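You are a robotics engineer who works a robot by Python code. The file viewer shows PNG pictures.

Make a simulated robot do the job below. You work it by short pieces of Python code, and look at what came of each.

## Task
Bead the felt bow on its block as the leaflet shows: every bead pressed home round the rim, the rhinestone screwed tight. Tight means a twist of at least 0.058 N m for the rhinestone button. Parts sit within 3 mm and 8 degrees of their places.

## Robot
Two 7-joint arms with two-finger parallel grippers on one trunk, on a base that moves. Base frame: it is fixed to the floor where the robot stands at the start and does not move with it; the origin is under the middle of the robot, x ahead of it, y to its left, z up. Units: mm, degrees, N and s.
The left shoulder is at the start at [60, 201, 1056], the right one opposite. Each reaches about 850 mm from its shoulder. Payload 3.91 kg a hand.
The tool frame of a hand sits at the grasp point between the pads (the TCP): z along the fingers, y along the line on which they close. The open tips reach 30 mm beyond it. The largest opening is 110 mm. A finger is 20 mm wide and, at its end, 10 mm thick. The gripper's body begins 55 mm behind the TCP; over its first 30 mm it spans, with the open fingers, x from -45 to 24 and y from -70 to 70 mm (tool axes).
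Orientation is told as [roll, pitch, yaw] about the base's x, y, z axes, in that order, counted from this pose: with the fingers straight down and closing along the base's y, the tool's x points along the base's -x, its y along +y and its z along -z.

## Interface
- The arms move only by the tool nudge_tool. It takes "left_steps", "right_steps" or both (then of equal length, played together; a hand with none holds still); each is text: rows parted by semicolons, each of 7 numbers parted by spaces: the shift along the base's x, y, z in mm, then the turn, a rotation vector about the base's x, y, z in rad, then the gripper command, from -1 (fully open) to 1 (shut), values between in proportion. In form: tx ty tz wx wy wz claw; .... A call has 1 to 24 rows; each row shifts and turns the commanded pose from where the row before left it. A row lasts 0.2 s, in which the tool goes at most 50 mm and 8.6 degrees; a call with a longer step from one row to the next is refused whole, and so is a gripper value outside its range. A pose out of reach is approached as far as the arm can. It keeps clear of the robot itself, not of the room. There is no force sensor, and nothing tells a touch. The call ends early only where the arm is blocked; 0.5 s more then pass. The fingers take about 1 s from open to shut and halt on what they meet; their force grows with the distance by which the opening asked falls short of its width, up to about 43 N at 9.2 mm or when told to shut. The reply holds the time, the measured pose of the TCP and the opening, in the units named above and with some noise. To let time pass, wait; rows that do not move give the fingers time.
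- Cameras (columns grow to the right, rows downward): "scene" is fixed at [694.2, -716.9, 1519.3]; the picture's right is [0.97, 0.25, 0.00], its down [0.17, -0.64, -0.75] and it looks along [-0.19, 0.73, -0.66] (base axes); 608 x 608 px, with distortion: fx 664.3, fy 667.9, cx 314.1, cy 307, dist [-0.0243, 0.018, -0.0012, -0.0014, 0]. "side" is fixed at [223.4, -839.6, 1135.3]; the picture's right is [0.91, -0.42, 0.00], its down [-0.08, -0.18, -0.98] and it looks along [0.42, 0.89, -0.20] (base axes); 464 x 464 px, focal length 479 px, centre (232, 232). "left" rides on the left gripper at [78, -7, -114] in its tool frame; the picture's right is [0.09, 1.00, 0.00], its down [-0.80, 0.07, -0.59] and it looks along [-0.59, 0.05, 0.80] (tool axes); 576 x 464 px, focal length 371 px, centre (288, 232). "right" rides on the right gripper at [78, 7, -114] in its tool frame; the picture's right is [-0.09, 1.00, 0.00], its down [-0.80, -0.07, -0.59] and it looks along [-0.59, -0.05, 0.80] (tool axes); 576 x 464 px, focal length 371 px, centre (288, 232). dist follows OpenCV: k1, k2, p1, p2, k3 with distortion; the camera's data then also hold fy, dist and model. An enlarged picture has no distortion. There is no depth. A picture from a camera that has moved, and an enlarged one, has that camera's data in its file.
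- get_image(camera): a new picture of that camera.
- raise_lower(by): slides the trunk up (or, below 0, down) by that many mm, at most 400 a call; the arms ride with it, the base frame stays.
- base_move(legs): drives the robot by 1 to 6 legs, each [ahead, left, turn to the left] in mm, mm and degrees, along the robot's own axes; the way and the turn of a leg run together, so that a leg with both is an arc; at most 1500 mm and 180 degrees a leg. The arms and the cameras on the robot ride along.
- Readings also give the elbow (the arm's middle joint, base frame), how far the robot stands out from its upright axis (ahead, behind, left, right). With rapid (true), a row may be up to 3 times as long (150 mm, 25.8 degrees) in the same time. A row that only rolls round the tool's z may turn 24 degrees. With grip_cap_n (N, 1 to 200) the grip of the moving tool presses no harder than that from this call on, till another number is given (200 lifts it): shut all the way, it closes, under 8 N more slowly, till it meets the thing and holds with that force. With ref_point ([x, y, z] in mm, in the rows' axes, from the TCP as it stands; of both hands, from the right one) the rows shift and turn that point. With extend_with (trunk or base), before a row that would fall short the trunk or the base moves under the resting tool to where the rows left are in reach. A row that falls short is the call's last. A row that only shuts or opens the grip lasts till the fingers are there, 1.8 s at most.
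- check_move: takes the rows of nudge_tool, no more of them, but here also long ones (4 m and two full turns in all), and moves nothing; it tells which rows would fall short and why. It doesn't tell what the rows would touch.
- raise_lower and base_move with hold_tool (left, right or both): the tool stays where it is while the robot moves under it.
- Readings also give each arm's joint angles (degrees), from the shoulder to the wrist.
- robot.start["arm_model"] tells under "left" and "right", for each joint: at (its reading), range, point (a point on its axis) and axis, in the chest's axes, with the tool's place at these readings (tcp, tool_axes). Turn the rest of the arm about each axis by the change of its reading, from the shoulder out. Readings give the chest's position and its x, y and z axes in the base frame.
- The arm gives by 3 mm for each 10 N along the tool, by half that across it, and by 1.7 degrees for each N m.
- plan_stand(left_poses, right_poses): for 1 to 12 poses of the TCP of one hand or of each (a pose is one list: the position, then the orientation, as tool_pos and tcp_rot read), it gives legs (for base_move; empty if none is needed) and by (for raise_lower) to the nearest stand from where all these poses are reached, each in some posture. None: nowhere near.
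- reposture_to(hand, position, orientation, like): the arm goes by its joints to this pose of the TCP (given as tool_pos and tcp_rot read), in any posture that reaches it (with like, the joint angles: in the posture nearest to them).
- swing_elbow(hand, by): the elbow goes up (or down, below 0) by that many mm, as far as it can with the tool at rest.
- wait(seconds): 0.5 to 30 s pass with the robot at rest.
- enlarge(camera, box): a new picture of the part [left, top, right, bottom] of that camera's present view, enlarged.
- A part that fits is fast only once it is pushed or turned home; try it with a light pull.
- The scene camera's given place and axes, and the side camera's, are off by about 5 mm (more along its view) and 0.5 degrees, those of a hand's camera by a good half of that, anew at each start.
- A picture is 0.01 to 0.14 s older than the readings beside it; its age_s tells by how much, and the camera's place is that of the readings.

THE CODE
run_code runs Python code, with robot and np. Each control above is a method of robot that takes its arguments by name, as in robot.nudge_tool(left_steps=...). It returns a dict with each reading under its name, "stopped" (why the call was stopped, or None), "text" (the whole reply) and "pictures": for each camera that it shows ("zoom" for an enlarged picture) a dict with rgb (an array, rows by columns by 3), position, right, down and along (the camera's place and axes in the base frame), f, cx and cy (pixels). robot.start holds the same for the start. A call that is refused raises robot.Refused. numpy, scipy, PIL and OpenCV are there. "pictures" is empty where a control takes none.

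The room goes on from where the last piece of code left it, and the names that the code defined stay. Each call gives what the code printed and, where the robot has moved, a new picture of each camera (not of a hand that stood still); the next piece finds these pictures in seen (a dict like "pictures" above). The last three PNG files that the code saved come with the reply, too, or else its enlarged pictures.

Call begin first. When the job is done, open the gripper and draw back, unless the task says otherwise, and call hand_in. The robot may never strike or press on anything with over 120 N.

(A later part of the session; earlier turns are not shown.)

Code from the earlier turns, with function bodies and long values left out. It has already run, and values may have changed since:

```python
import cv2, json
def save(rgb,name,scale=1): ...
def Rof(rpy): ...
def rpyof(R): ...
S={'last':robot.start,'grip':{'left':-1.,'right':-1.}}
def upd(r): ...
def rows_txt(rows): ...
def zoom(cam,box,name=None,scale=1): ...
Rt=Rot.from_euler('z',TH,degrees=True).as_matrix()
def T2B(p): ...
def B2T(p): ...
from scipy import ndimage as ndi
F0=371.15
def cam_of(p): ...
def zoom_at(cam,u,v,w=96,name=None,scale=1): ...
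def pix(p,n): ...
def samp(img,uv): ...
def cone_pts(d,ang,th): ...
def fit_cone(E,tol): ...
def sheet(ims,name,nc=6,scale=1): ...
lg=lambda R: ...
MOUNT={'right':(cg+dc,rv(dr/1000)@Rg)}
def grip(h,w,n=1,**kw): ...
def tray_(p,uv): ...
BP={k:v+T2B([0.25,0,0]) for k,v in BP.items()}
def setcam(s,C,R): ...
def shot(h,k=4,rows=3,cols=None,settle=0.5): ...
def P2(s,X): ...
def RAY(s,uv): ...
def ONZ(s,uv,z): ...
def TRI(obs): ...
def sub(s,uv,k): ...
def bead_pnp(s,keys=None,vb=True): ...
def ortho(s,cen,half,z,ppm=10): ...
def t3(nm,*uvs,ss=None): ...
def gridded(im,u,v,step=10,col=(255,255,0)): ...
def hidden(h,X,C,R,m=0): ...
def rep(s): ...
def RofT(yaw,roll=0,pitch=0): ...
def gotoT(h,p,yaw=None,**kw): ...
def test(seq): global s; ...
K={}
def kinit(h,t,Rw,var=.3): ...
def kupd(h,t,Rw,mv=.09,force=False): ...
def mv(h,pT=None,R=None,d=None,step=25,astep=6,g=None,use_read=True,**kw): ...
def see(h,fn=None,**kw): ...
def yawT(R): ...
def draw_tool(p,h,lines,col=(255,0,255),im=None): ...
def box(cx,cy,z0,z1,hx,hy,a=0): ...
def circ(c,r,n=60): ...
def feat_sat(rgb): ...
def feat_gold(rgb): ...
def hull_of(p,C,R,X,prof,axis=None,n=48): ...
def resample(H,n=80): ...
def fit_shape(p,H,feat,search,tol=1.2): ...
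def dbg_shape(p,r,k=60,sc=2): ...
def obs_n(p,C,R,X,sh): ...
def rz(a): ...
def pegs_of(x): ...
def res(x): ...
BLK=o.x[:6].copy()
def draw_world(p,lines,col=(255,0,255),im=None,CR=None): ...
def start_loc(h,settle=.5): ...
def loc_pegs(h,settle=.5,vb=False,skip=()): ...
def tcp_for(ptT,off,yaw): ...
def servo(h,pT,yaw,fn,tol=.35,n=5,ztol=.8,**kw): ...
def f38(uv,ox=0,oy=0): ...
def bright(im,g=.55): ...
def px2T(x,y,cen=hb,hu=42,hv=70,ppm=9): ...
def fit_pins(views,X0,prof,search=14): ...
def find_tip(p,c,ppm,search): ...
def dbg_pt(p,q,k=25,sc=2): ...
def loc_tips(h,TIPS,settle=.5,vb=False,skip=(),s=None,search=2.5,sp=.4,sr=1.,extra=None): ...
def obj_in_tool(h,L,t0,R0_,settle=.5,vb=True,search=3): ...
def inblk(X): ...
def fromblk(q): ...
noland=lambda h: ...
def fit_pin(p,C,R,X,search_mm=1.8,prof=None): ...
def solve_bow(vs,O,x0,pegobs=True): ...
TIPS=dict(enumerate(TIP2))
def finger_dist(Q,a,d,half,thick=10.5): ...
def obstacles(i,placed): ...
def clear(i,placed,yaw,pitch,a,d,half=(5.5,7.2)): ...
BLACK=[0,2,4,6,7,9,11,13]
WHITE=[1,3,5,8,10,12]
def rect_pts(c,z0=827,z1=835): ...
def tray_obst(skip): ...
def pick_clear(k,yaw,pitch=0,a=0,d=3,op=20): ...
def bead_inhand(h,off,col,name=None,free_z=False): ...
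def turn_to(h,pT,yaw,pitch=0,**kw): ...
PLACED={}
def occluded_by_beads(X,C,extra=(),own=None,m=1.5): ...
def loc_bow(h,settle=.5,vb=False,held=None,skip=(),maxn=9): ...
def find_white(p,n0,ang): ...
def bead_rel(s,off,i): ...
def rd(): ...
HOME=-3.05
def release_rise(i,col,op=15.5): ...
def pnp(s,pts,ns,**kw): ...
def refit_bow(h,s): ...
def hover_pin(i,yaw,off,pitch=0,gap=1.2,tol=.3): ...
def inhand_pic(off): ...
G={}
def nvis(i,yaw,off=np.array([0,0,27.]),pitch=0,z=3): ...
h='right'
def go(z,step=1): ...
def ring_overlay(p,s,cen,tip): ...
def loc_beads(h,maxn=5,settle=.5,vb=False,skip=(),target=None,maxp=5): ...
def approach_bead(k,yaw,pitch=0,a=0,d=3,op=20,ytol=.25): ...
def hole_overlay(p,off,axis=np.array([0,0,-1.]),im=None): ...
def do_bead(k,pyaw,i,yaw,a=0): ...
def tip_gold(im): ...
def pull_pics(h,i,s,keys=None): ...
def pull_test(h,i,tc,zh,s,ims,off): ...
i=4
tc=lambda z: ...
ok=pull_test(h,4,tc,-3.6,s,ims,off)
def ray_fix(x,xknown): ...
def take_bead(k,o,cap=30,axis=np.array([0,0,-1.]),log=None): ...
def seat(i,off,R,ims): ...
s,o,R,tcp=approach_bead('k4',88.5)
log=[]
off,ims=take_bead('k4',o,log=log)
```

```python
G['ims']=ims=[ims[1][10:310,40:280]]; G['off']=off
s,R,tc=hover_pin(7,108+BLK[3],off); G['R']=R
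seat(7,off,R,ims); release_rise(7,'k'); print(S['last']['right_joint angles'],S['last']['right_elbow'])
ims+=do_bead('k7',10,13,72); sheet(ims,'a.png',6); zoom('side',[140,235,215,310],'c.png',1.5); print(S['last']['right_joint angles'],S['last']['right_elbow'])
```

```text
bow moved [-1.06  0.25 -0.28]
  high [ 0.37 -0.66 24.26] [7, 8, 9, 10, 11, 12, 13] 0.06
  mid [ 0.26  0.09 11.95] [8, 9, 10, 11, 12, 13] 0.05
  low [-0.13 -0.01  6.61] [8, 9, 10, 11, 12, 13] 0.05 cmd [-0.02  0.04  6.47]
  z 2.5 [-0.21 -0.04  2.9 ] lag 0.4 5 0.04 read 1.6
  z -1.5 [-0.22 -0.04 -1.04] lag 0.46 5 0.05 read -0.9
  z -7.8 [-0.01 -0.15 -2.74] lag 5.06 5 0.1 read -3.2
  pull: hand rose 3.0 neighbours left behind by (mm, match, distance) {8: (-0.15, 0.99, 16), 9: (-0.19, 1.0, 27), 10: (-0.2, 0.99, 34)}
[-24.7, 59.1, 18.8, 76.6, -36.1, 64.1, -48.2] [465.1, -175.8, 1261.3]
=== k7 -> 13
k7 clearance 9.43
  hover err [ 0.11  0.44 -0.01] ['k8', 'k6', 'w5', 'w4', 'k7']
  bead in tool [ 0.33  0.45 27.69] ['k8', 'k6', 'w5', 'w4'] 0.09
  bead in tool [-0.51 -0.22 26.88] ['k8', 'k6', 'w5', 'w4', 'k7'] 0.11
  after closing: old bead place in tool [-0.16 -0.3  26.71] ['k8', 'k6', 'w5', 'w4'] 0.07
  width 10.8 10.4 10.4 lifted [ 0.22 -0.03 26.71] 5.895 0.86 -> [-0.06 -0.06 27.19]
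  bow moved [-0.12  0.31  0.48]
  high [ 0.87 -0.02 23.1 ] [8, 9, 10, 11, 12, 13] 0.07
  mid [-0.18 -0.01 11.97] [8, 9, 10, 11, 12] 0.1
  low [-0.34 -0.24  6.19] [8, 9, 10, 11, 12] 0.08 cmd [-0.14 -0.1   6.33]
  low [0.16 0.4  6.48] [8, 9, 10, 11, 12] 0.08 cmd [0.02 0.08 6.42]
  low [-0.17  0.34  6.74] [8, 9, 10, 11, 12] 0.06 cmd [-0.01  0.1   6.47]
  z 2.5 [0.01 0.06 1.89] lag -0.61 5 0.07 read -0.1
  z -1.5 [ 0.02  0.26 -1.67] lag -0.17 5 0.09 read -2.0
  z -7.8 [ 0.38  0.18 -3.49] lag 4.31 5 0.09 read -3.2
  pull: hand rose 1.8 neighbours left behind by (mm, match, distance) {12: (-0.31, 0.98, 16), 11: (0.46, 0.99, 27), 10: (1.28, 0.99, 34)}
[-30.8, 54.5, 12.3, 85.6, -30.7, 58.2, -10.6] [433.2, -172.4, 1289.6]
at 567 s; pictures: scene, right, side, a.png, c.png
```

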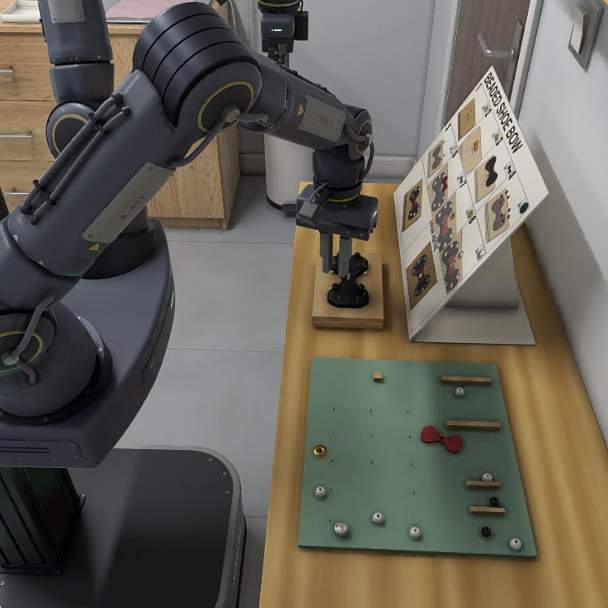

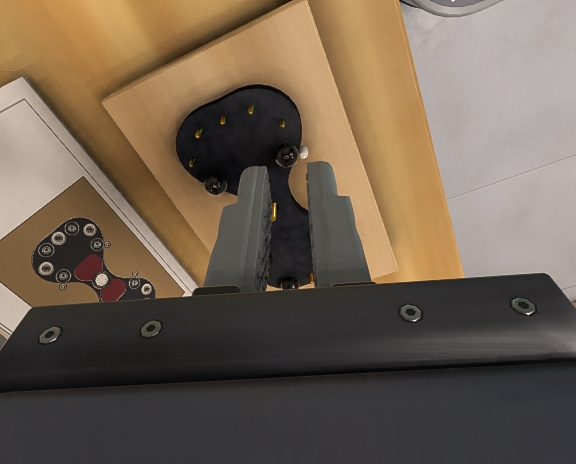

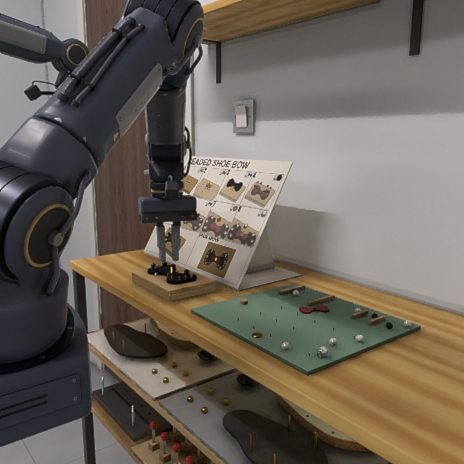

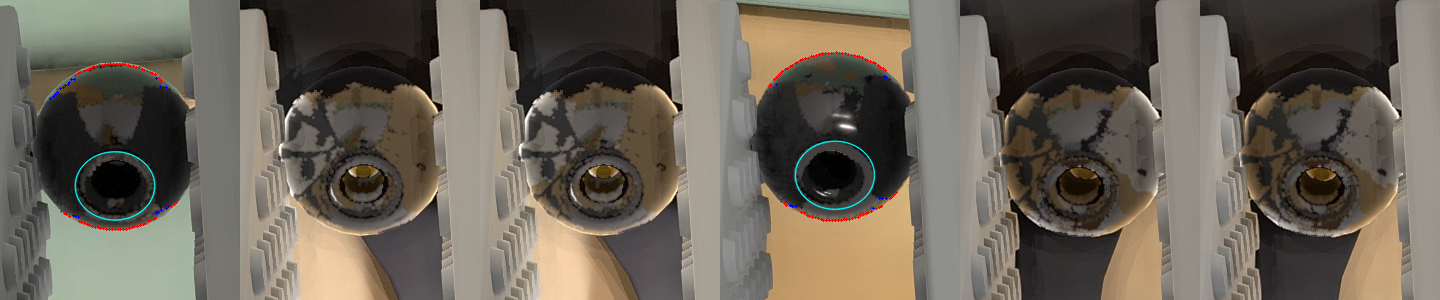

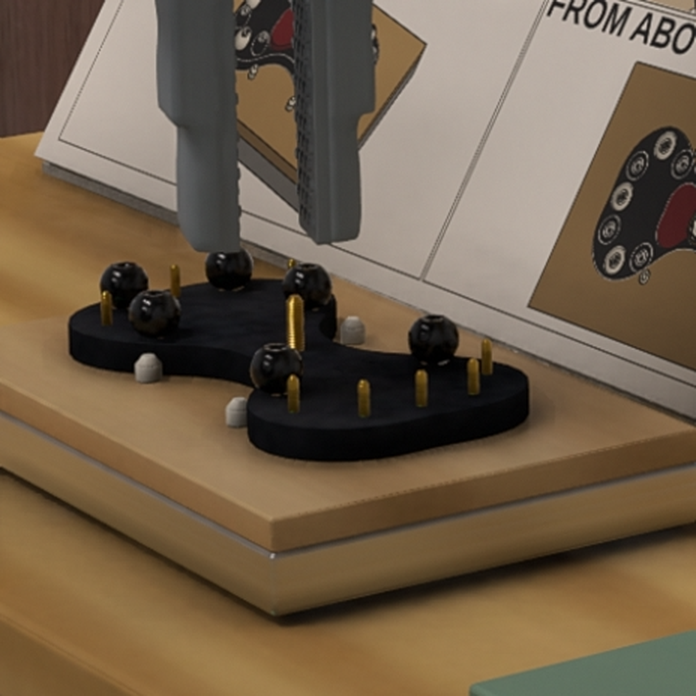

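```python
ims=do_bead('k8',75,9,24); sheet(ims,'a.png',6); zoom('side',[140,235,215,310],'c.png',1.5)
for py,a in [(-91.5,-3.5),(88.5,3.5)]:
    print(py,a,pick_clear('k6',py,0,a))
    for y in list(range(-60,20,8)): print('  ',y,np.round(clear(11,BLACK,y,0,a,3.5,half=(5.2,8))[0],1),nvis(11,y,np.array([a,0,27.])))
```

```text
=== k8 -> 9
k8 clearance 7.03
  hover err [0.15 0.19 0.19] ['k8', 'w4', 'w3', 13, 12]
  bead in tool [-0.28 -0.17 27.29] ['k8', 'w3', 13, 12] 0.1
  after closing: old bead place in tool [-0.43  0.34 27.75] ['w4', 'w3', 13, 12] 0.06
  width 11.2 10.7 10.7 lifted [-1.01 -0.11 27.75] 5.957 0.8 -> [-0.58 -0.08 27.01]
  bow moved [ 0.19 -0.1  -0.98]
  high [ 0.45 -0.73 24.25] [1, 3, 5, 9, 10, 11, 12] 0.04
  mid [ 0.19  0.24 12.04] [1, 3, 5, 10, 11, 12] 0.04
  low [0.05 0.06 5.93] [1, 5, 10, 11, 12] 0.05 cmd [0.03 0.   6.24]
  z 2.5 [-0.08  0.4   2.55] lag 0.05 4 0.04 read 2.7
  z -1.5 [-0.07  0.21 -1.45] lag 0.05 4 0.04 read -2.6
  z -7.8 [ 0.27  0.42 -3.82] lag 3.98 5 0.11 read -3.5
  pull: hand rose 1.3 neighbours left behind by (mm, match, distance) {10: (0.13, 0.93, 14), 11: (0.03, 0.99, 28), 12: (-0.38, 0.99, 41)}
-91.5 -3.5 2.9854140340815007
   -60 0.2 [8]
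   -52 1.8 [1, 8, 12]
   -44 3.2 [1, 8, 12]
   -36 1.5 [1, 8]
   -28 -0.6 [1, 5]
   -20 -0.9 [1, 5]
   -12 -1.5 [1, 3, 5]
   -4 -2.9 [1, 3, 5, 10]
   4 -4.6 [1, 3, 5, 10]
   12 -6.0 [3, 5]
88.5 3.5 2.9854140340815007
   -60 -6.0 [8, 12]
   -52 -5.2 [8, 12]
   -44 -3.8 [1, 8, 12]
   -36 -2.7 [1, 8, 12]
   -28 -1.7 [1, 12]
   -20 0.1 [1, 5, 12]
   -12 2.0 [1, 5, 12]
   -4 2.3 [1, 3, 5, 10, 12]
   4 2.0 [1, 3, 5, 10, 12]
   12 0.0 [1, 3, 5]
at 606 s; pictures: scene, right, side, a.png, c.png
```

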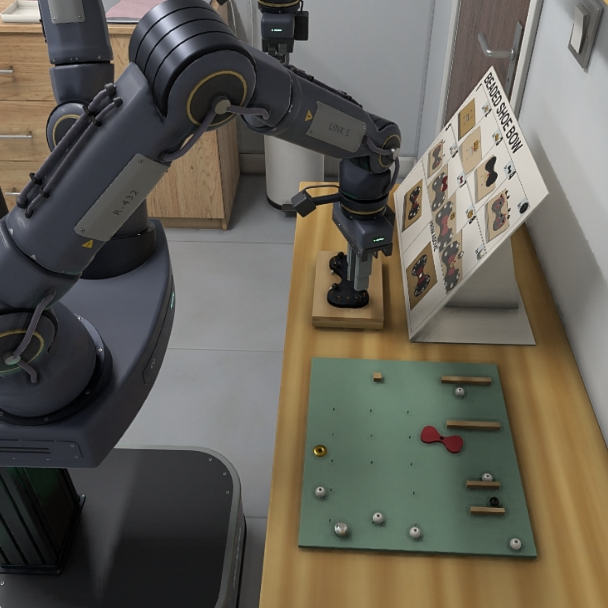

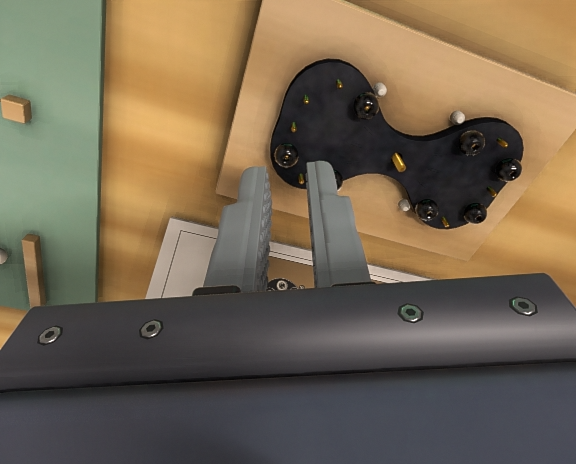

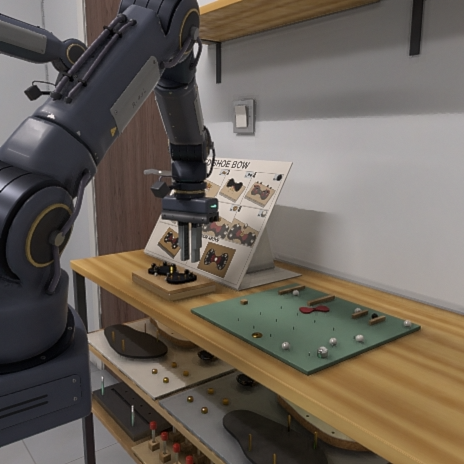

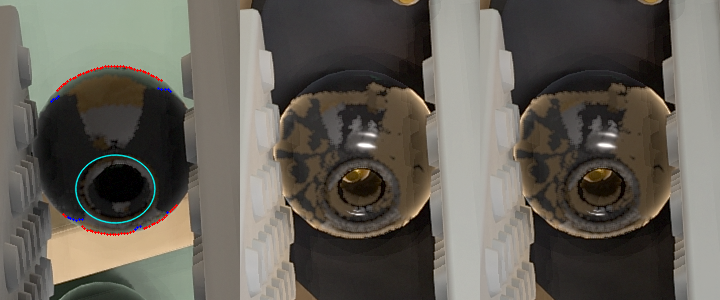

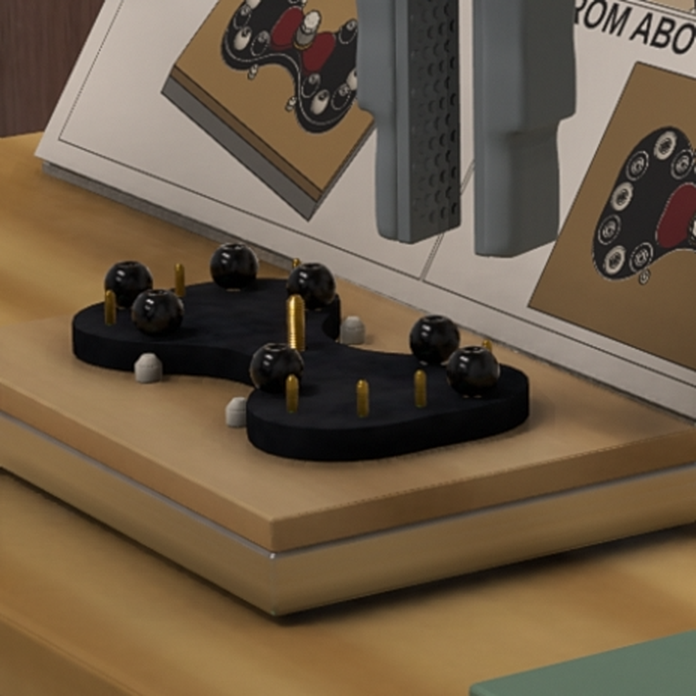

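```python
ims=do_bead('k6',88.5,11,-4,a=3.5); sheet(ims,'a.png',6); zoom('side',[140,235,215,310],'c.png',1.5);
```

```text
=== k6 -> 11
k6 clearance 2.99
  hover err [-1.03 -0.02 -0.3 ] ['w4', 'k6', 'w3', 13, 12, 11]
  bead in tool [ 3.57 -0.28 26.91] ['w4', 'k6', 13, 12, 11] 0.12
  bead in tool [ 2.59 -0.37 27.24] ['w4', 'k6', 13, 12, 11] 0.11
  bead in tool [ 3.61  0.4  27.16] ['w4', 13, 12, 11] 0.06
  bead in tool [ 3.55  0.2  27.27] ['w4', 'k6', 13, 12, 11] 0.12
  after closing: old bead place in tool [ 3.85  0.56 26.57] ['w4', 13, 12, 11] 0.03
  width 10.7 10.3 10.3 lifted [ 3.58 -0.05 26.57] 5.854 0.85 -> [ 3.79 -0.03 26.2 ]
  bow moved [ 0.91  0.04 -0.74]
  high [ 0.28 -0.29 25.01] [1, 3, 5, 11, 12] 0.03
  mid [-0.22  0.27 11.87] [1, 3, 5, 12] 0.03
  low [-0.47  0.12  6.58] [1, 3, 5, 10, 12] 0.03 cmd [-0.14  0.06  6.46]
  low [-0.26 -0.14  6.48] [1, 3, 5, 12] 0.04 cmd [-0.04 -0.02  6.42]
  z 2.5 [-0.4  -0.4   2.66] lag 0.16 5 0.09 read 3.4
  z -1.5 [-0.14 -0.01 -1.78] lag -0.28 4 0.07 read -2.2
  z -7.8 [-0.13 -0.39 -2.91] lag 4.89 4 0.14 read -2.9
  pull: hand rose 2.1 neighbours left behind by (mm, match, distance) {10: (-0.0, 0.99, 14), 12: (-0.29, 0.95, 16), 13: (-1.04, 0.93, 27)}
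at 652 s; pictures: scene, right, side, a.png, c.png
```

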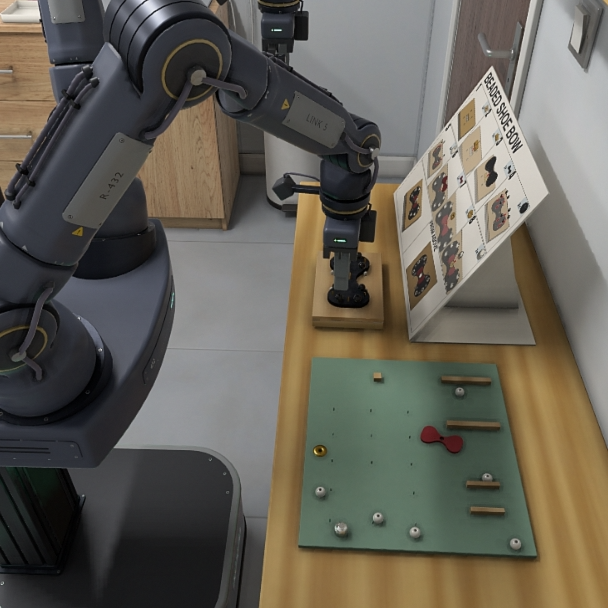

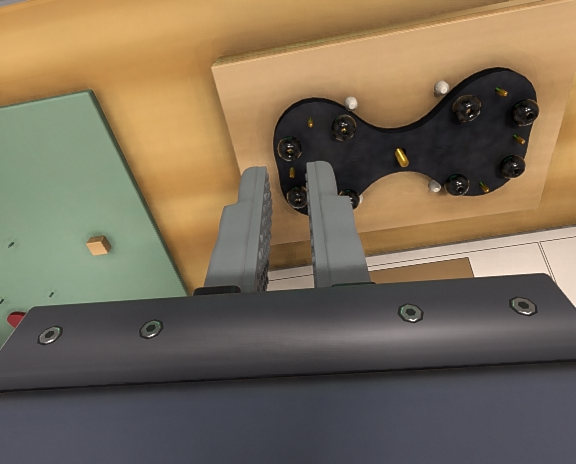

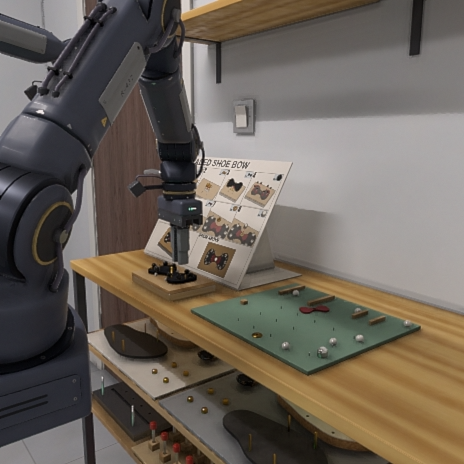

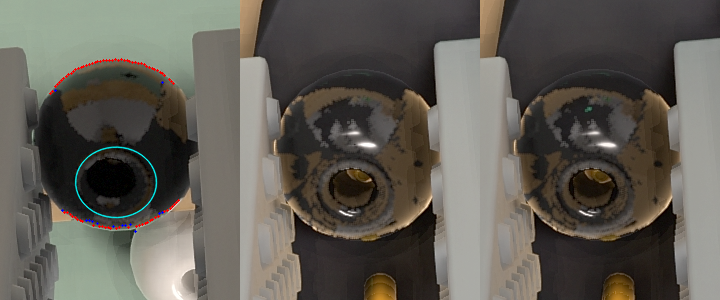

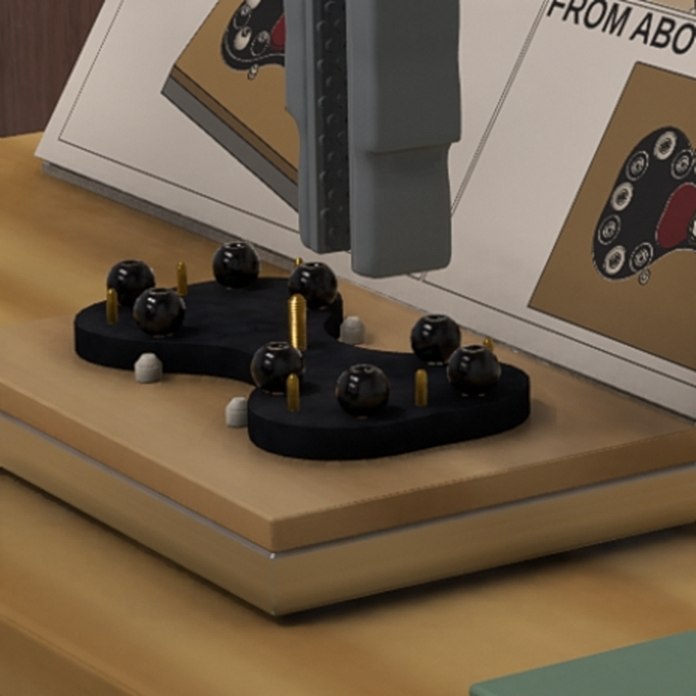

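```python
def recheck(i,yaw,a=0,z=26.5,op=16,pitch=0,press=-8):
    h='right'; off=np.array([a,0,z]); R=RofT(yaw+BLK[3],0,pitch); tc=lambda z: B2T(TIPS[i])+[0,0,z]-Rt.T@R@off; ims=[]
    print('=== recheck',i)
    if B2T(K[h]['p'])[2]<915: mv(h,d=(0,0,915-B2T(K[h]['p'])[2]),step=15)
    turn_to(h,tc(30),yaw+BLK[3],pitch,g=1-2*op/110); s=see(h,lambda h: refit_bow(h,loc_bow(h)))
    mv(h,tc(10),R,step=6); s=see(h,loc_bow); print('  ',bead_rel(s,off,i),s['used'])
    mv(h,tc(HOME),R,step=3); s=see(h,loc_bow); print('  ',bead_rel(s,off,i),s['used']); ims.append(inhand_pic(off))
    grip(h,0,1); upd(robot.wait(seconds=.7))
    mv(h,tc(press),step=1); s=loc_bow(h); e=bead_rel(s,off,i); print('   pressed',e,'lag',round(e[2]-press,1))
    ok=pull_test(h,i,tc,e[2],s,ims,off); print('   fast',ok); release_rise(i,PLACED[i][0],op); return ims
ims=recheck(11,-24)+recheck(9,24)+recheck(13,72); sheet(ims,'a.png',3,1.3)
```

```text
=== recheck 11
  bow moved [ 0.56  0.21 -0.26]
   [-0.47 -0.67 10.81] [1, 5, 12]
   [-0.02  0.06 -2.99] [1, 5, 10, 12]
   pressed [ 0.08  0.07 -4.07] lag 3.9
  pull: hand rose 0.2 neighbours left behind by (mm, match, distance) {12: (0.14, 0.98, 16), 13: (0.25, 0.96, 27), 7: (0.0, 0.93, 44)}
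   fast False
=== recheck 9
  bow moved [-0.17  0.26 -0.2 ]
   [-0.14  0.68  9.99] [1, 5, 10, 12]
   [-0.32  0.35 -3.15] [5, 10, 12]
  pnp [5, 10, 12] [-0.98  0.93 -0.02 -0.61 -0.27 -2.06] err [0.04 0.13 0.49]
   pressed [-0.03  0.12 -3.86] lag 4.1
  pull: hand rose 1.0 neighbours left behind by (mm, match, distance) {10: (-0.01, 0.99, 14), 11: (-0.02, 0.96, 28), 12: (-0.06, 0.99, 41)}
   fast False
=== recheck 13
  bow moved [-0.27 -0.04  0.59]
   [ 0.23 -0.28 10.21] [8, 10, 12]
   [-0.39 -0.17 -3.24] [8, 10, 12]
   pressed [-0.16 -0.44 -3.19] lag 4.8
  pull: hand rose 3.7 neighbours left behind by (mm, match, distance) {12: (-0.15, 1.0, 16), 11: (-0.23, 0.96, 27), 10: (-0.27, 0.99, 34)}
   fast True
at 703 s; pictures: scene, right, side, a.png
```

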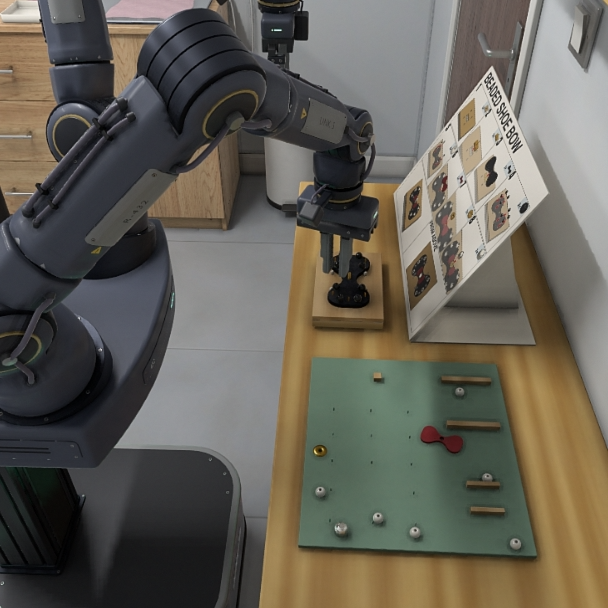

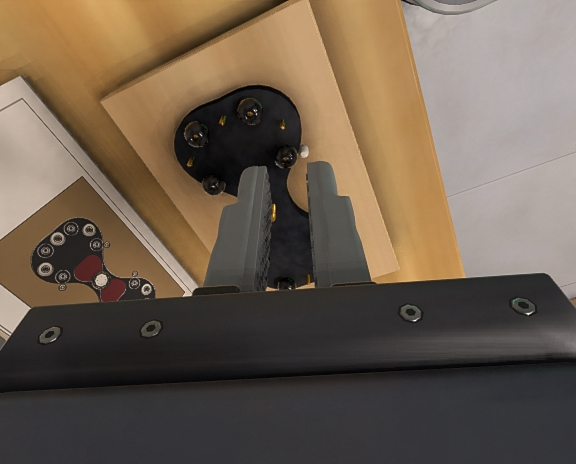

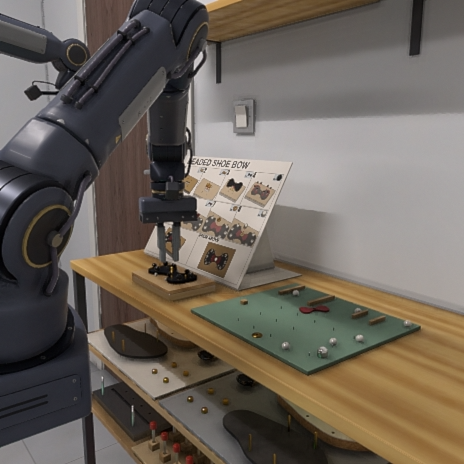

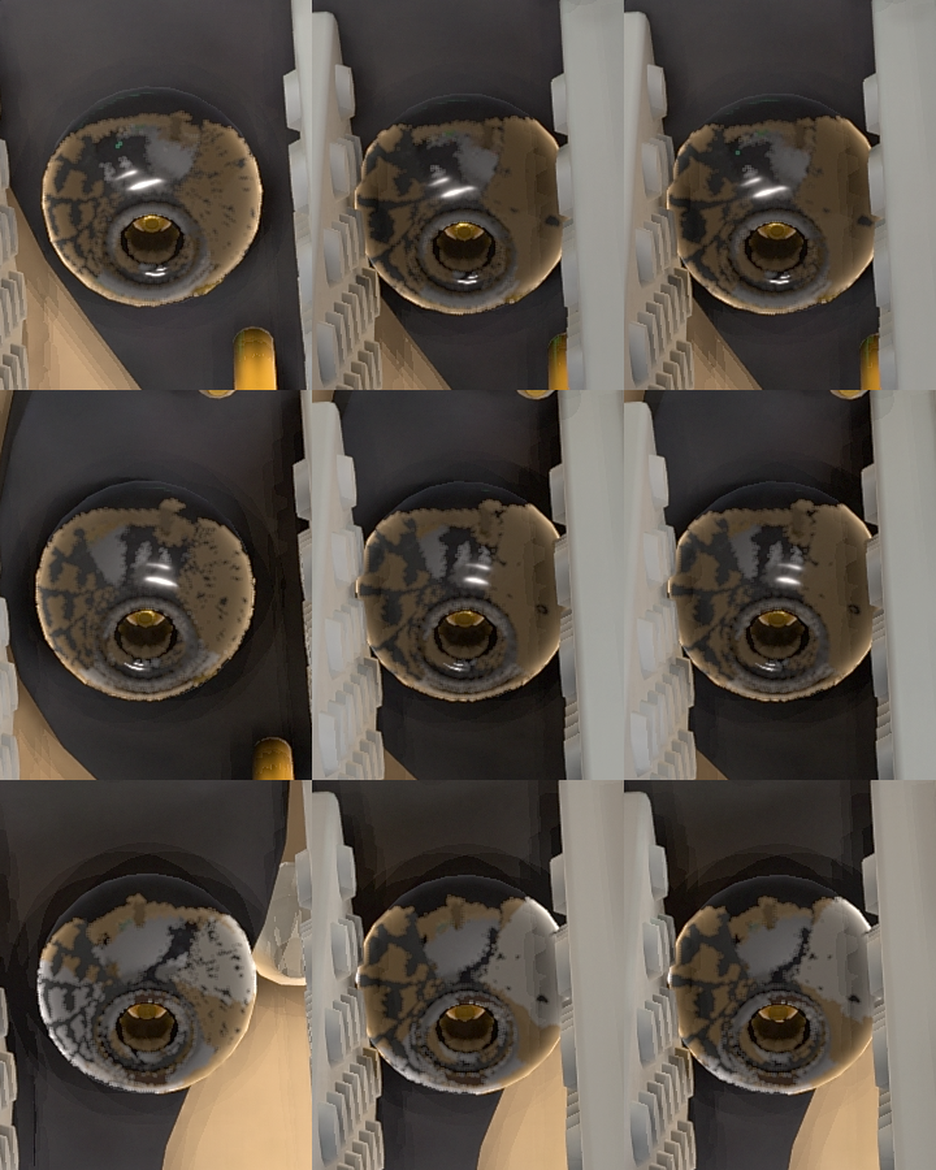

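```python
_pt=pull_test
def pull_test(h,i,tc,zh,s,ims,off): return _pt(h,i,tc,max(zh,HOME)+.4,s,ims,off)
ims=recheck(9,24,press=-6.5)+recheck(11,-24,press=-6.5); sheet(ims,'a.png',6)
```

```text
=== recheck 9
  bow moved [ 0.43  0.17 -0.46]
   [-0.71 -0.23 10.65] [1, 5, 10, 12]
   [-1.13  0.2  -3.55] [5, 10, 12]
   pressed [-0.16  0.02 -3.5 ] lag 3.0
  pull: hand rose 3.1 neighbours left behind by (mm, match, distance) {10: (0.0, 0.99, 14), 11: (0.2, 0.95, 28), 12: (0.64, 0.99, 41)}
   fast True
=== recheck 11
  bow moved [ 0.27 -0.79  0.57]
   [0.54 0.54 9.37] [1, 5, 10, 12]
   [-0.02 -0.08 -2.9 ] [1, 5, 12]
   pressed [ 0.14  0.02 -3.45] lag 3.1
  pull: hand rose 2.5 neighbours left behind by (mm, match, distance) {12: (-0.01, 0.99, 16), 13: (0.1, 0.97, 27), 7: (0.23, 0.94, 44)}
   fast True
at 737 s; pictures: scene, right, side, a.png
```

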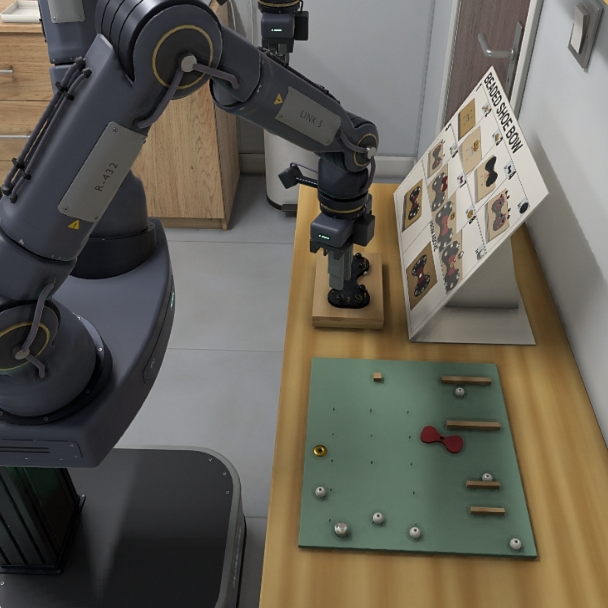

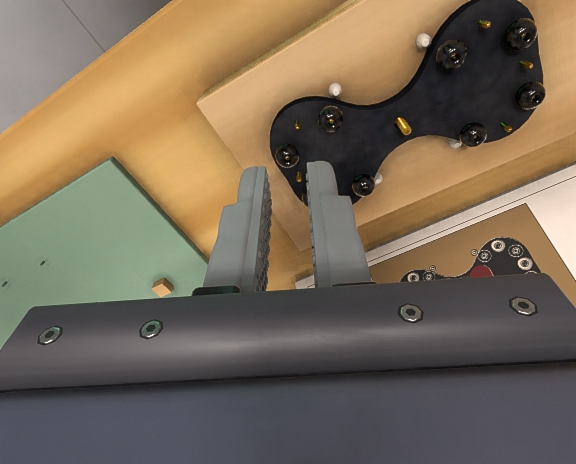

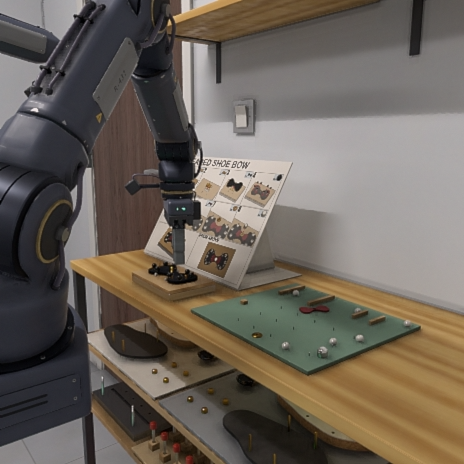

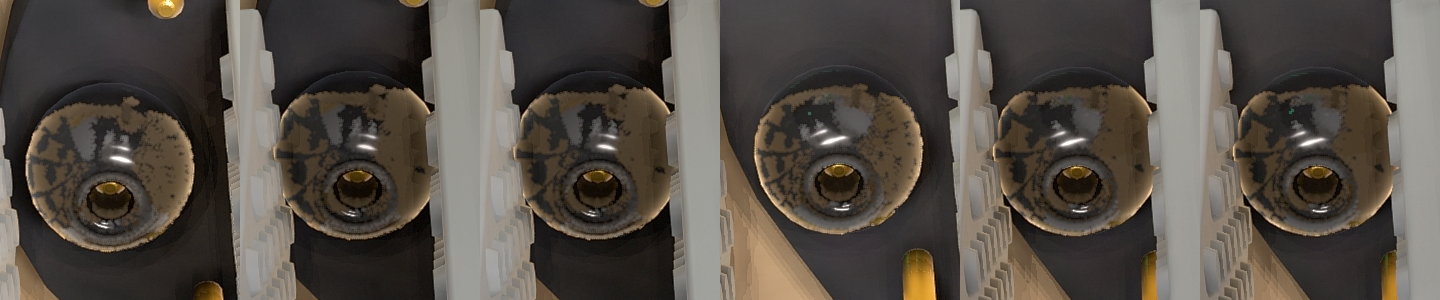

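```python
def clear_h(i,placed,yaw,pitch,a,d,hh,half=(5.2,8)):
    Rw=Rof([0,pitch,yaw]); pts,rad=obstacles(i,placed); return (finger_dist((pts-[0,0,hh])@Rw,a,d,half)-rad).min()
ALL=list(range(14))
def min_h(i,yaw,pitch,a,d,m=.5):
    for hh in np.arange(0,12,.25):
        if clear_h(i,ALL,yaw,pitch,a,d,hh)>=m: return hh
    return 12
for i in (1,3):
    print('pin',i)
    for pitch,a,d in [(0,0,2.5),(0,0,3.5),(0,4,3),(0,5,3),(0,6,3),(0,6,2),(0,7,2.5),(-15,6,3),(-25,6,3),(-35,6,3),(-35,6.5,3.5),(-45,6,4),(-45,6.5,3.5),(-45,7,3)]:
        ys=np.arange(-180,180,3); c=[min_h(i,y,pitch,a,d) for y in ys]; k=np.argmin(c)
        print('   pitch',pitch,'a',a,'d',d,'min h',c[k],'yaws',[int(y) for y,x in zip(ys,c) if x<=c[k]+.01],'low',round(clear(i,ALL,0,pitch,a,d)[1],1))
```

```text
pin 1
   pitch 0 a 0 d 2.5 min h 8.0 yaws [-78, -75, 102, 105] low 3.0
   pitch 0 a 0 d 3.5 min h 9.0 yaws [-78, -75, 102, 105] low 2.0
   pitch 0 a 4 d 3 min h 8.5 yaws [-99, 126] low 2.4
   pitch 0 a 5 d 3 min h 8.25 yaws [-102, 129] low 2.4
   pitch 0 a 6 d 3 min h 7.75 yaws [-105] low 2.4
   pitch 0 a 6 d 2 min h 6.75 yaws [-105] low 3.4
   pitch 0 a 7 d 2.5 min h 7.0 yaws [-108, 12, 132] low 3.0
   pitch -15 a 6 d 3 min h 4.75 yaws [126] low 1.5
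   pitch -25 a 6 d 3 min h 2.75 yaws [-96, 123] low 1.0
   pitch -35 a 6 d 3 min h 1.25 yaws [-87, -84, 111, 114] low 0.7
   pitch -35 a 6.5 d 3.5 min h 1.5 yaws [-90, 117] low 0.6
   pitch -45 a 6 d 4 min h 1.25 yaws [-78, -75, 102, 105] low -0.2
   pitch -45 a 6.5 d 3.5 min h 0.5 yaws [-78, 102] low 0.5
   pitch -45 a 7 d 3 min h 0.0 yaws [-78, -75, 102, 105] low 1.2
pin 3
   pitch 0 a 0 d 2.5 min h 5.25 yaws [-180, 0] low 3.0
   pitch 0 a 0 d 3.5 min h 6.25 yaws [-180, 0] low 2.0
   pitch 0 a 4 d 3 min h 7.25 yaws [-177, -3] low 2.4
   pitch 0 a 5 d 3 min h 7.25 yaws [-177, -3] low 2.4
   pitch 0 a 6 d 3 min h 7.25 yaws [-177, -3] low 2.4
   pitch 0 a 6 d 2 min h 6.25 yaws [-177, -3] low 3.4
   pitch 0 a 7 d 2.5 min h 6.75 yaws [-177, -3] low 3.0
   pitch -15 a 6 d 3 min h 3.75 yaws [-177, -3] low 1.5
   pitch -25 a 6 d 3 min h 1.5 yaws [-177, -3] low 1.0
   pitch -35 a 6 d 3 min h 0.0 yaws [-180, -177, -174, -171, -9, -6, -3, 0] low 0.7
   pitch -35 a 6.5 d 3.5 min h 0.0 yaws [-177, -174, -6, -3] low 0.6
   pitch -45 a 6 d 4 min h 0.0 yaws [-180, -177, -174, -6, -3, 0, 3, 6, 174, 177] low -0.2
   pitch -45 a 6.5 d 3.5 min h 0.0 yaws [-180, -177, -174, -171, -9, -6, -3, 0, 3, 6, 9, 171, 174, 177] low 0.5
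   pitch -45 a 7 d 3 min h 0.0 yaws [-180, -177, -174, -171, -168, -165, -15, -12, -9, -6, -3, 0, 3, 6, 9, 12, 15, 165, 168, 171, 174, 177] low 1.2
at 737 s; pictures: none, as the robot has not moved
```

```python
PT,AT,DT=35,-6.5,3
for i in WHITE:
    ys=np.arange(-180,180,3); c=[clear_h(i,ALL,y,PT,AT,DT,0) for y in ys]
    print(i,[(int(y),round(float(x),1)) for j,(y,x) in enumerate(zip(ys,c)) if x>=c[j-1] and x>=c[(j+1)%len(c)] and x>-1])
for k in sorted(BP): print(k,[(y,round(float(pick_clear(k,y,PT,AT,DT)),1)) for y in range(-180,180,30)])
print('w5',[(p_,a_,round(float(pick_clear('w5',-91.5,p_,a_,3)),1),round(float(min_h(3,177,p_,a_,3)),1)) for p_ in(15,20,25,30) for a_ in(-6.5,-7)])
mv(h,d=(0,0,25),step=12)
def check(poses):
    p=K[h]['p'].copy(); Rc=K[h]['R'].copy(); rows=[]
    for pT,yaw,pitch in poses:
        Rn=RofT(yaw,0,pitch); rows.append(list(T2B(pT)-p)+list(lg(Rn@Rc.T))+[S['grip'][h]]); p=T2B(pT); Rc=Rn
    r=robot.check_move(right_steps=rows_txt(rows)); return r['text']
def tcpT(X,yaw,pitch,off): return B2T(X)-Rt.T@RofT(yaw,0,pitch)@np.array(off,float)
oW=[AT,0,30-DT]
for i,y in [(1,-72),(1,97),(5,-108),(5,83),(8,-97),(8,72),(12,-83),(12,108),(3,0),(3,178),(10,0),(10,178)]:
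    X=TIPS[i]+[0,0,HOME]; print(i,y,check([(tcpT(X+[0,0,50],y/2,0,oW),y/2,0),(tcpT(X+[0,0,50],y,PT,oW),y,PT),(tcpT(X,y,PT,oW),y,PT)]))
```

```text
1 [(-63, -0.1), (90, -0.2)]
3 [(3, 1.2), (177, 1.2)]
5 [(-117, -0.1), (90, -0.2)]
8 [(-90, -0.2), (63, -0.1)]
10 [(-177, 1.2), (-3, 1.2)]
12 [(-90, -0.2), (117, -0.1)]
w1 [(-180, 4.0), (-150, 6.3), (-120, 3.5), (-90, 0.4), (-60, -3.1), (-30, 2.5), (0, 6.3), (30, 8.5), (60, 5.6), (90, 1.1), (120, -2.6), (150, 1.3)]
w2 [(-180, 2.1), (-150, 5.0), (-120, 1.7), (-90, -1.0), (-60, -2.9), (-30, -0.8), (0, 1.5), (30, 4.6), (60, 1.1), (90, -1.1), (120, -2.9), (150, -0.6)]
w3 [(-180, -2.0), (-150, 1.6), (-120, 3.9), (-90, 5.3), (-60, 2.8), (-30, -0.3), (0, -2.2), (30, 2.8), (60, 6.1), (90, 7.4), (120, 4.5), (150, 0.1)]
w4 [(-180, 18.0), (-150, 15.5), (-120, 15.8), (-90, 23.7), (-60, 20.8), (-30, 13.9), (0, 18.0), (30, 16.9), (60, 19.7), (90, 26.5), (120, 24.1), (150, 17.5)]
w5 [(-180, -4.9), (-150, -4.8), (-120, -5.0), (-90, -0.2), (-60, -5.0), (-30, -5.0), (0, -5.0), (30, -4.9), (60, -5.0), (90, -1.8), (120, -5.0), (150, -5.0)]
w6 [(-180, -1.8), (-150, -1.8), (-120, 0.8), (-90, 5.4), (-60, 0.3), (-30, -1.9), (0, -1.8), (30, -1.2), (60, 3.1), (90, 10.0), (120, 2.5), (150, -1.2)]
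w5 [(15, -6.5, 1.9, 3.8), (15, -7, 2.4, 3.8), (20, -6.5, 1.5, 2.8), (20, -7, 2.0, 2.8), (25, -6.5, 1.1, 1.5), (25, -7, 1.6, 1.5), (30, -6.5, 0.6, 0.2), (30, -7, 1.1, 0.2)]
1 -72 every row is in reach
1 97 every row is in reach
5 -108 every row is in reach
5 83 every row is in reach
8 -97 every row is in reach
8 72 every row is in reach
12 -83 every row is in reach
12 108 every row is in reach
3 0 every row is in reach
3 178 every row is in reach
10 0 every row is in reach
10 178 every row is in reach
at 738 s; pictures: scene, right, side
```

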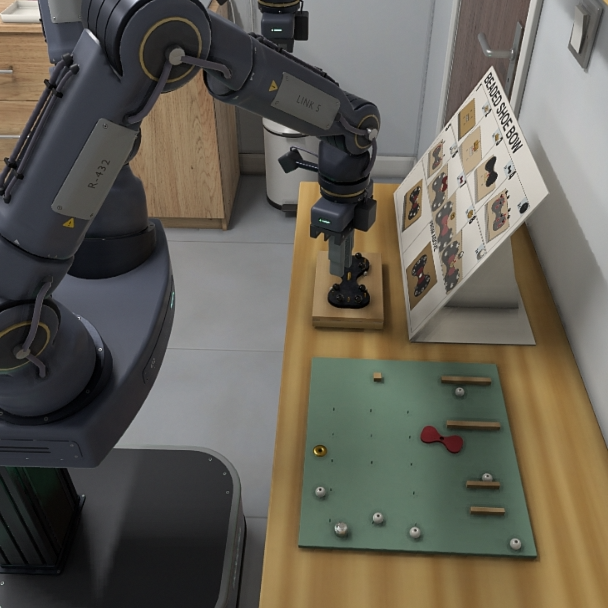

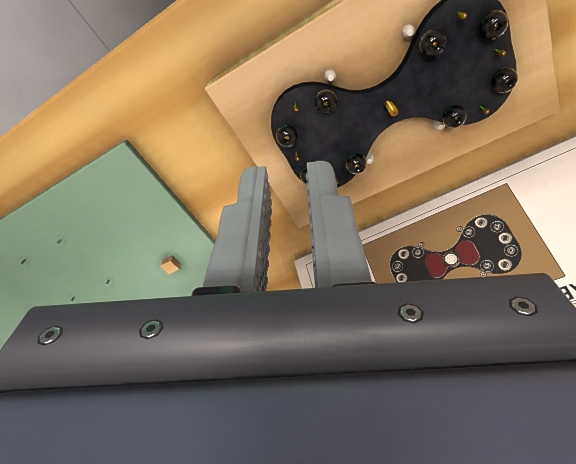

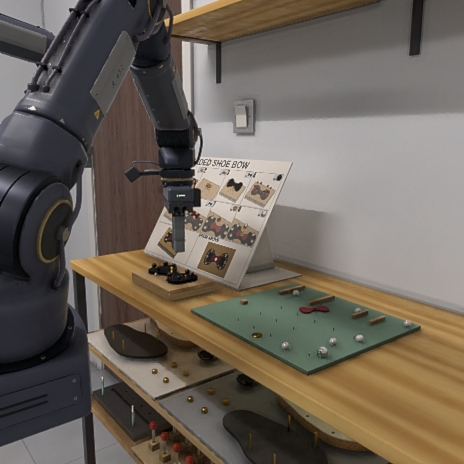

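```python
for i,y in [(1,-63),(1,90),(5,-117),(5,90),(8,-90),(8,63),(12,-90),(12,117),(3,3),(3,177),(10,-3),(10,-177)]:
    print(i,y,nvis(i,y,np.array(oW,float),PT),'closed clearance',round(clear_h(i,ALL,y,PT,AT,DT,0,half=(5.2,5.4)),1))
def turn_to(h,pT,yaw,pitch=0,**kw):
    """go to a heading without passing through +-180, pitch changing evenly"""
    _,q0,y0=rpyof(Rt.T@K[h]['R']); p0=B2T(K[h]['p']); n=max(1,int(np.ceil(abs(yaw-y0)/45)))
    if 'yaw' in G and abs((G['yaw']-y0+180)%360-180)<5: y0+=360*round((G['yaw']-y0)/360); n=max(1,int(np.ceil(abs(yaw-y0)/45)))
    for i in range(1,n+1): mv(h,p0+(np.array(pT)-p0)*i/n,RofT(y0+(yaw-y0)*i/n,0,q0+(pitch-q0)*i/n),step=30,astep=8,**kw)
    G['yaw']=yaw
def axis_in_tool(pitch): return Rof([0,pitch,0]).T@np.array([0,0,1.])
s,o,R,tcp=approach_bead('w6',-90,PT,AT,DT)
p=zoom_at('right',288,200,120); save(hole_overlay(p,o,axis_in_tool(PT)),'a.png',1.5); zoom('side',[265,262,325,322],'c.png',1.5); print(S['last']['right_joint angles'],S['last']['right_elbow'])
```

```text
1 -63 [3, 5] closed clearance -0.1
1 90 [5] closed clearance -0.2
5 -117 [1, 3] closed clearance -0.1
5 90 [1, 8] closed clearance -0.2
8 -90 [5, 12] closed clearance -0.2
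8 63 [10, 12] closed clearance -0.1
12 -90 [8] closed clearance -0.2
12 117 [8, 10] closed clearance -0.1
3 3 [5, 8, 10, 12] closed clearance 1.2
3 177 [1, 8, 10, 12] closed clearance 1.2
10 -3 [1, 3, 5, 12] closed clearance 1.2
10 -177 [1, 3, 5, 8] closed clearance 1.2
w6 clearance 5.4
  hover err [ 0.24 -0.09  0.75] ['w6']
  bead in tool [-6.77 -0.93 27.09] ['w6'] 0.0
  bead in tool [-5.79  0.17 27.06] ['w6'] 0.0
  bead in tool [-6.16  0.   26.28] ['w6'] 0.0
  bead in tool [-6.57  0.06 28.16] ['w6'] 0.0
  bead in tool [-6.36  0.17 26.97] ['w6'] 0.01
[1.4, 60.5, -5.2, 65.4, 23.4, 57.7, 72.5] [520.4, -280.1, 1210.5]
at 754 s; pictures: scene, right, side, a.png, c.png
```

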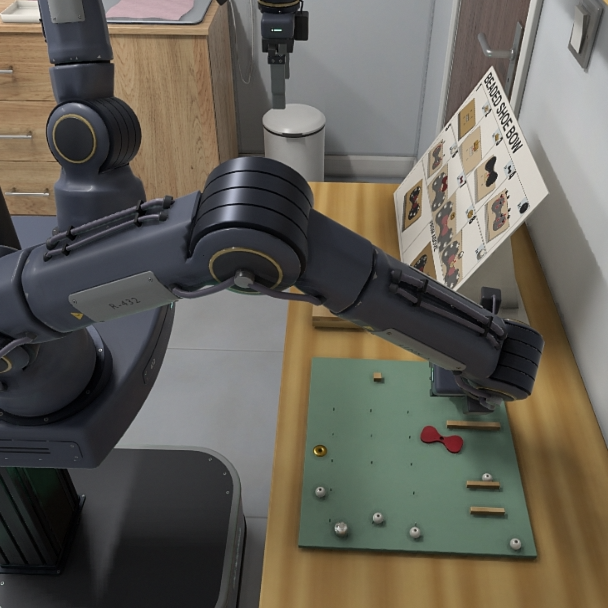

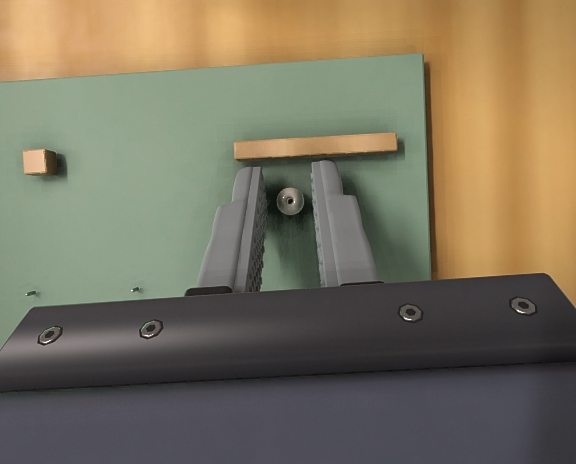

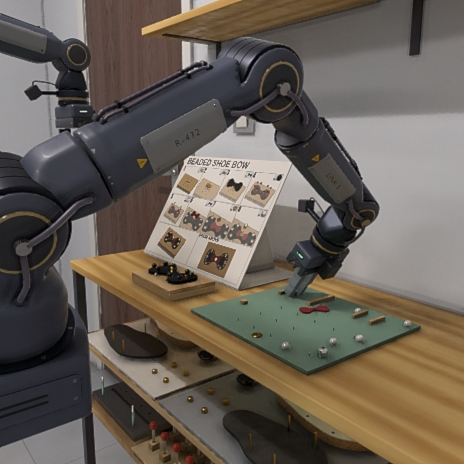

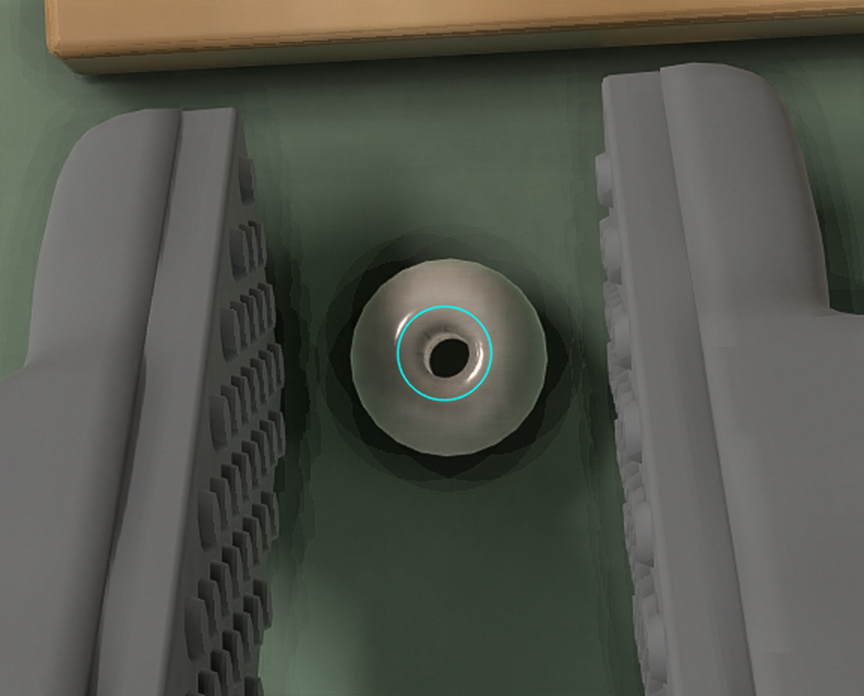

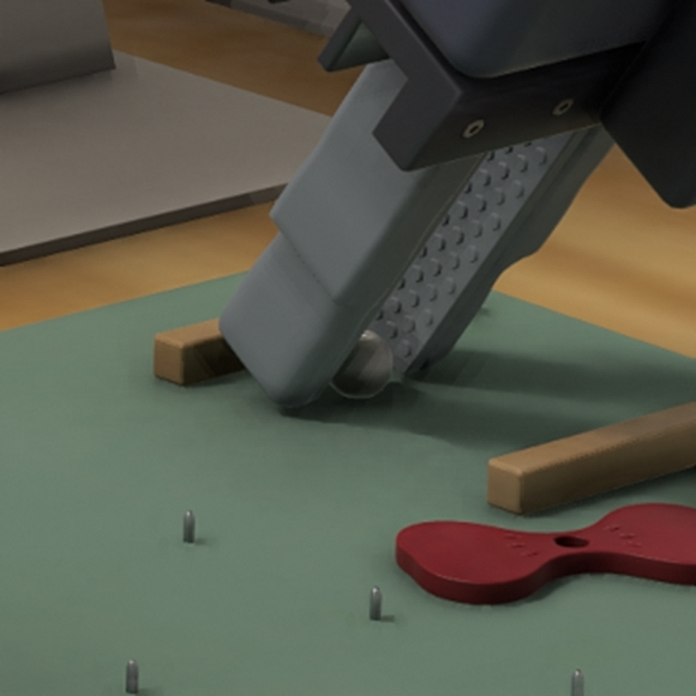

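```python
def white_inhand(o,arc=60,rad=5.97,bgdark=False):
    """white bead in the hand: centre from the cone of its outline (depth from its size)"""
    c,Rm=MOUNT['right']; Xc=Rm.T@(o-c); uv=Xc[:2]/Xc[2]*F0+[288,232]; p=zoom_at('right',*uv); a_=p['rgb'].astype(float)
    Fs=[ndi.gaussian_filter(np.log(a_[...,j]+10),.8) for j in range(3)]
    th=np.radians(np.r_[np.arange(-arc,arc+1,2)-90,np.arange(-arc+6,arc-5,2)+90]-4.5); x=np.array(o,float)
    for w in (.22,.07):
        Xc=Rm.T@(x-c); D=np.linalg.norm(Xc); a=np.arcsin(rad/D); rs=a*np.linspace(1-w,1+w,81); N=cone_pts(Xc/D,rs[None,:]+0*th[:,None],th[:,None]+0*rs[None,:]); uvs=pix(p,N)
        gr=sum(np.gradient(ndi.gaussian_filter1d(samp(F_,uvs),1.2,axis=1),axis=1)**2 for F_ in Fs); E=N[np.arange(len(th)),gr.argmax(1)]
        d,a,inl=fit_cone(E,.8/p['f']); x=c+Rm@d*rad/np.sin(a)
        if np.linalg.norm(x-o)>5: x=c+Rm@d*np.linalg.norm(o-c)
    im=bright(p['rgb'],.8).copy()
    for e,i in zip(pix(p,E),inl): cv2.circle(im,(int(round(e[0])),int(round(e[1]))),0,(255,0,0) if i else (0,0,255),-1)
    return x,inl.mean(),p,im
log=[]
def recw(pitch=PT):
    x,f,p,im=white_inhand(o); print('  w',S['last']['right_width'],x,round(f,2)); log.append(hole_overlay(p,x,axis_in_tool(pitch),im)[110:360,170:410]); return x
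recw(); X=BP.pop('w6')
grip(h,14,2,grip_cap_n=5); grip(h,0,1); upd(robot.wait(seconds=.5)); recw()
grip(h,0,2,grip_cap_n=20); upd(robot.wait(seconds=.5)); recw()
mv(h,d=(0,0,3),step=1.5); upd(robot.wait(seconds=.5)); recw()
sheet(log,'a.png',4,1.5); zoom('side',[265,262,325,322],'c.png',1.5);
```

```text
w 19.5 [-6.36  0.17 26.96] 1.0
  w 10.9 [-6.17 -0.05 25.68] 1.0
  w 10.6 [-6.15 -0.05 25.65] 0.98
  w 10.6 [-6.2  -0.05 25.73] 0.97
at 761 s; pictures: scene, right, side, a.png, c.png
```

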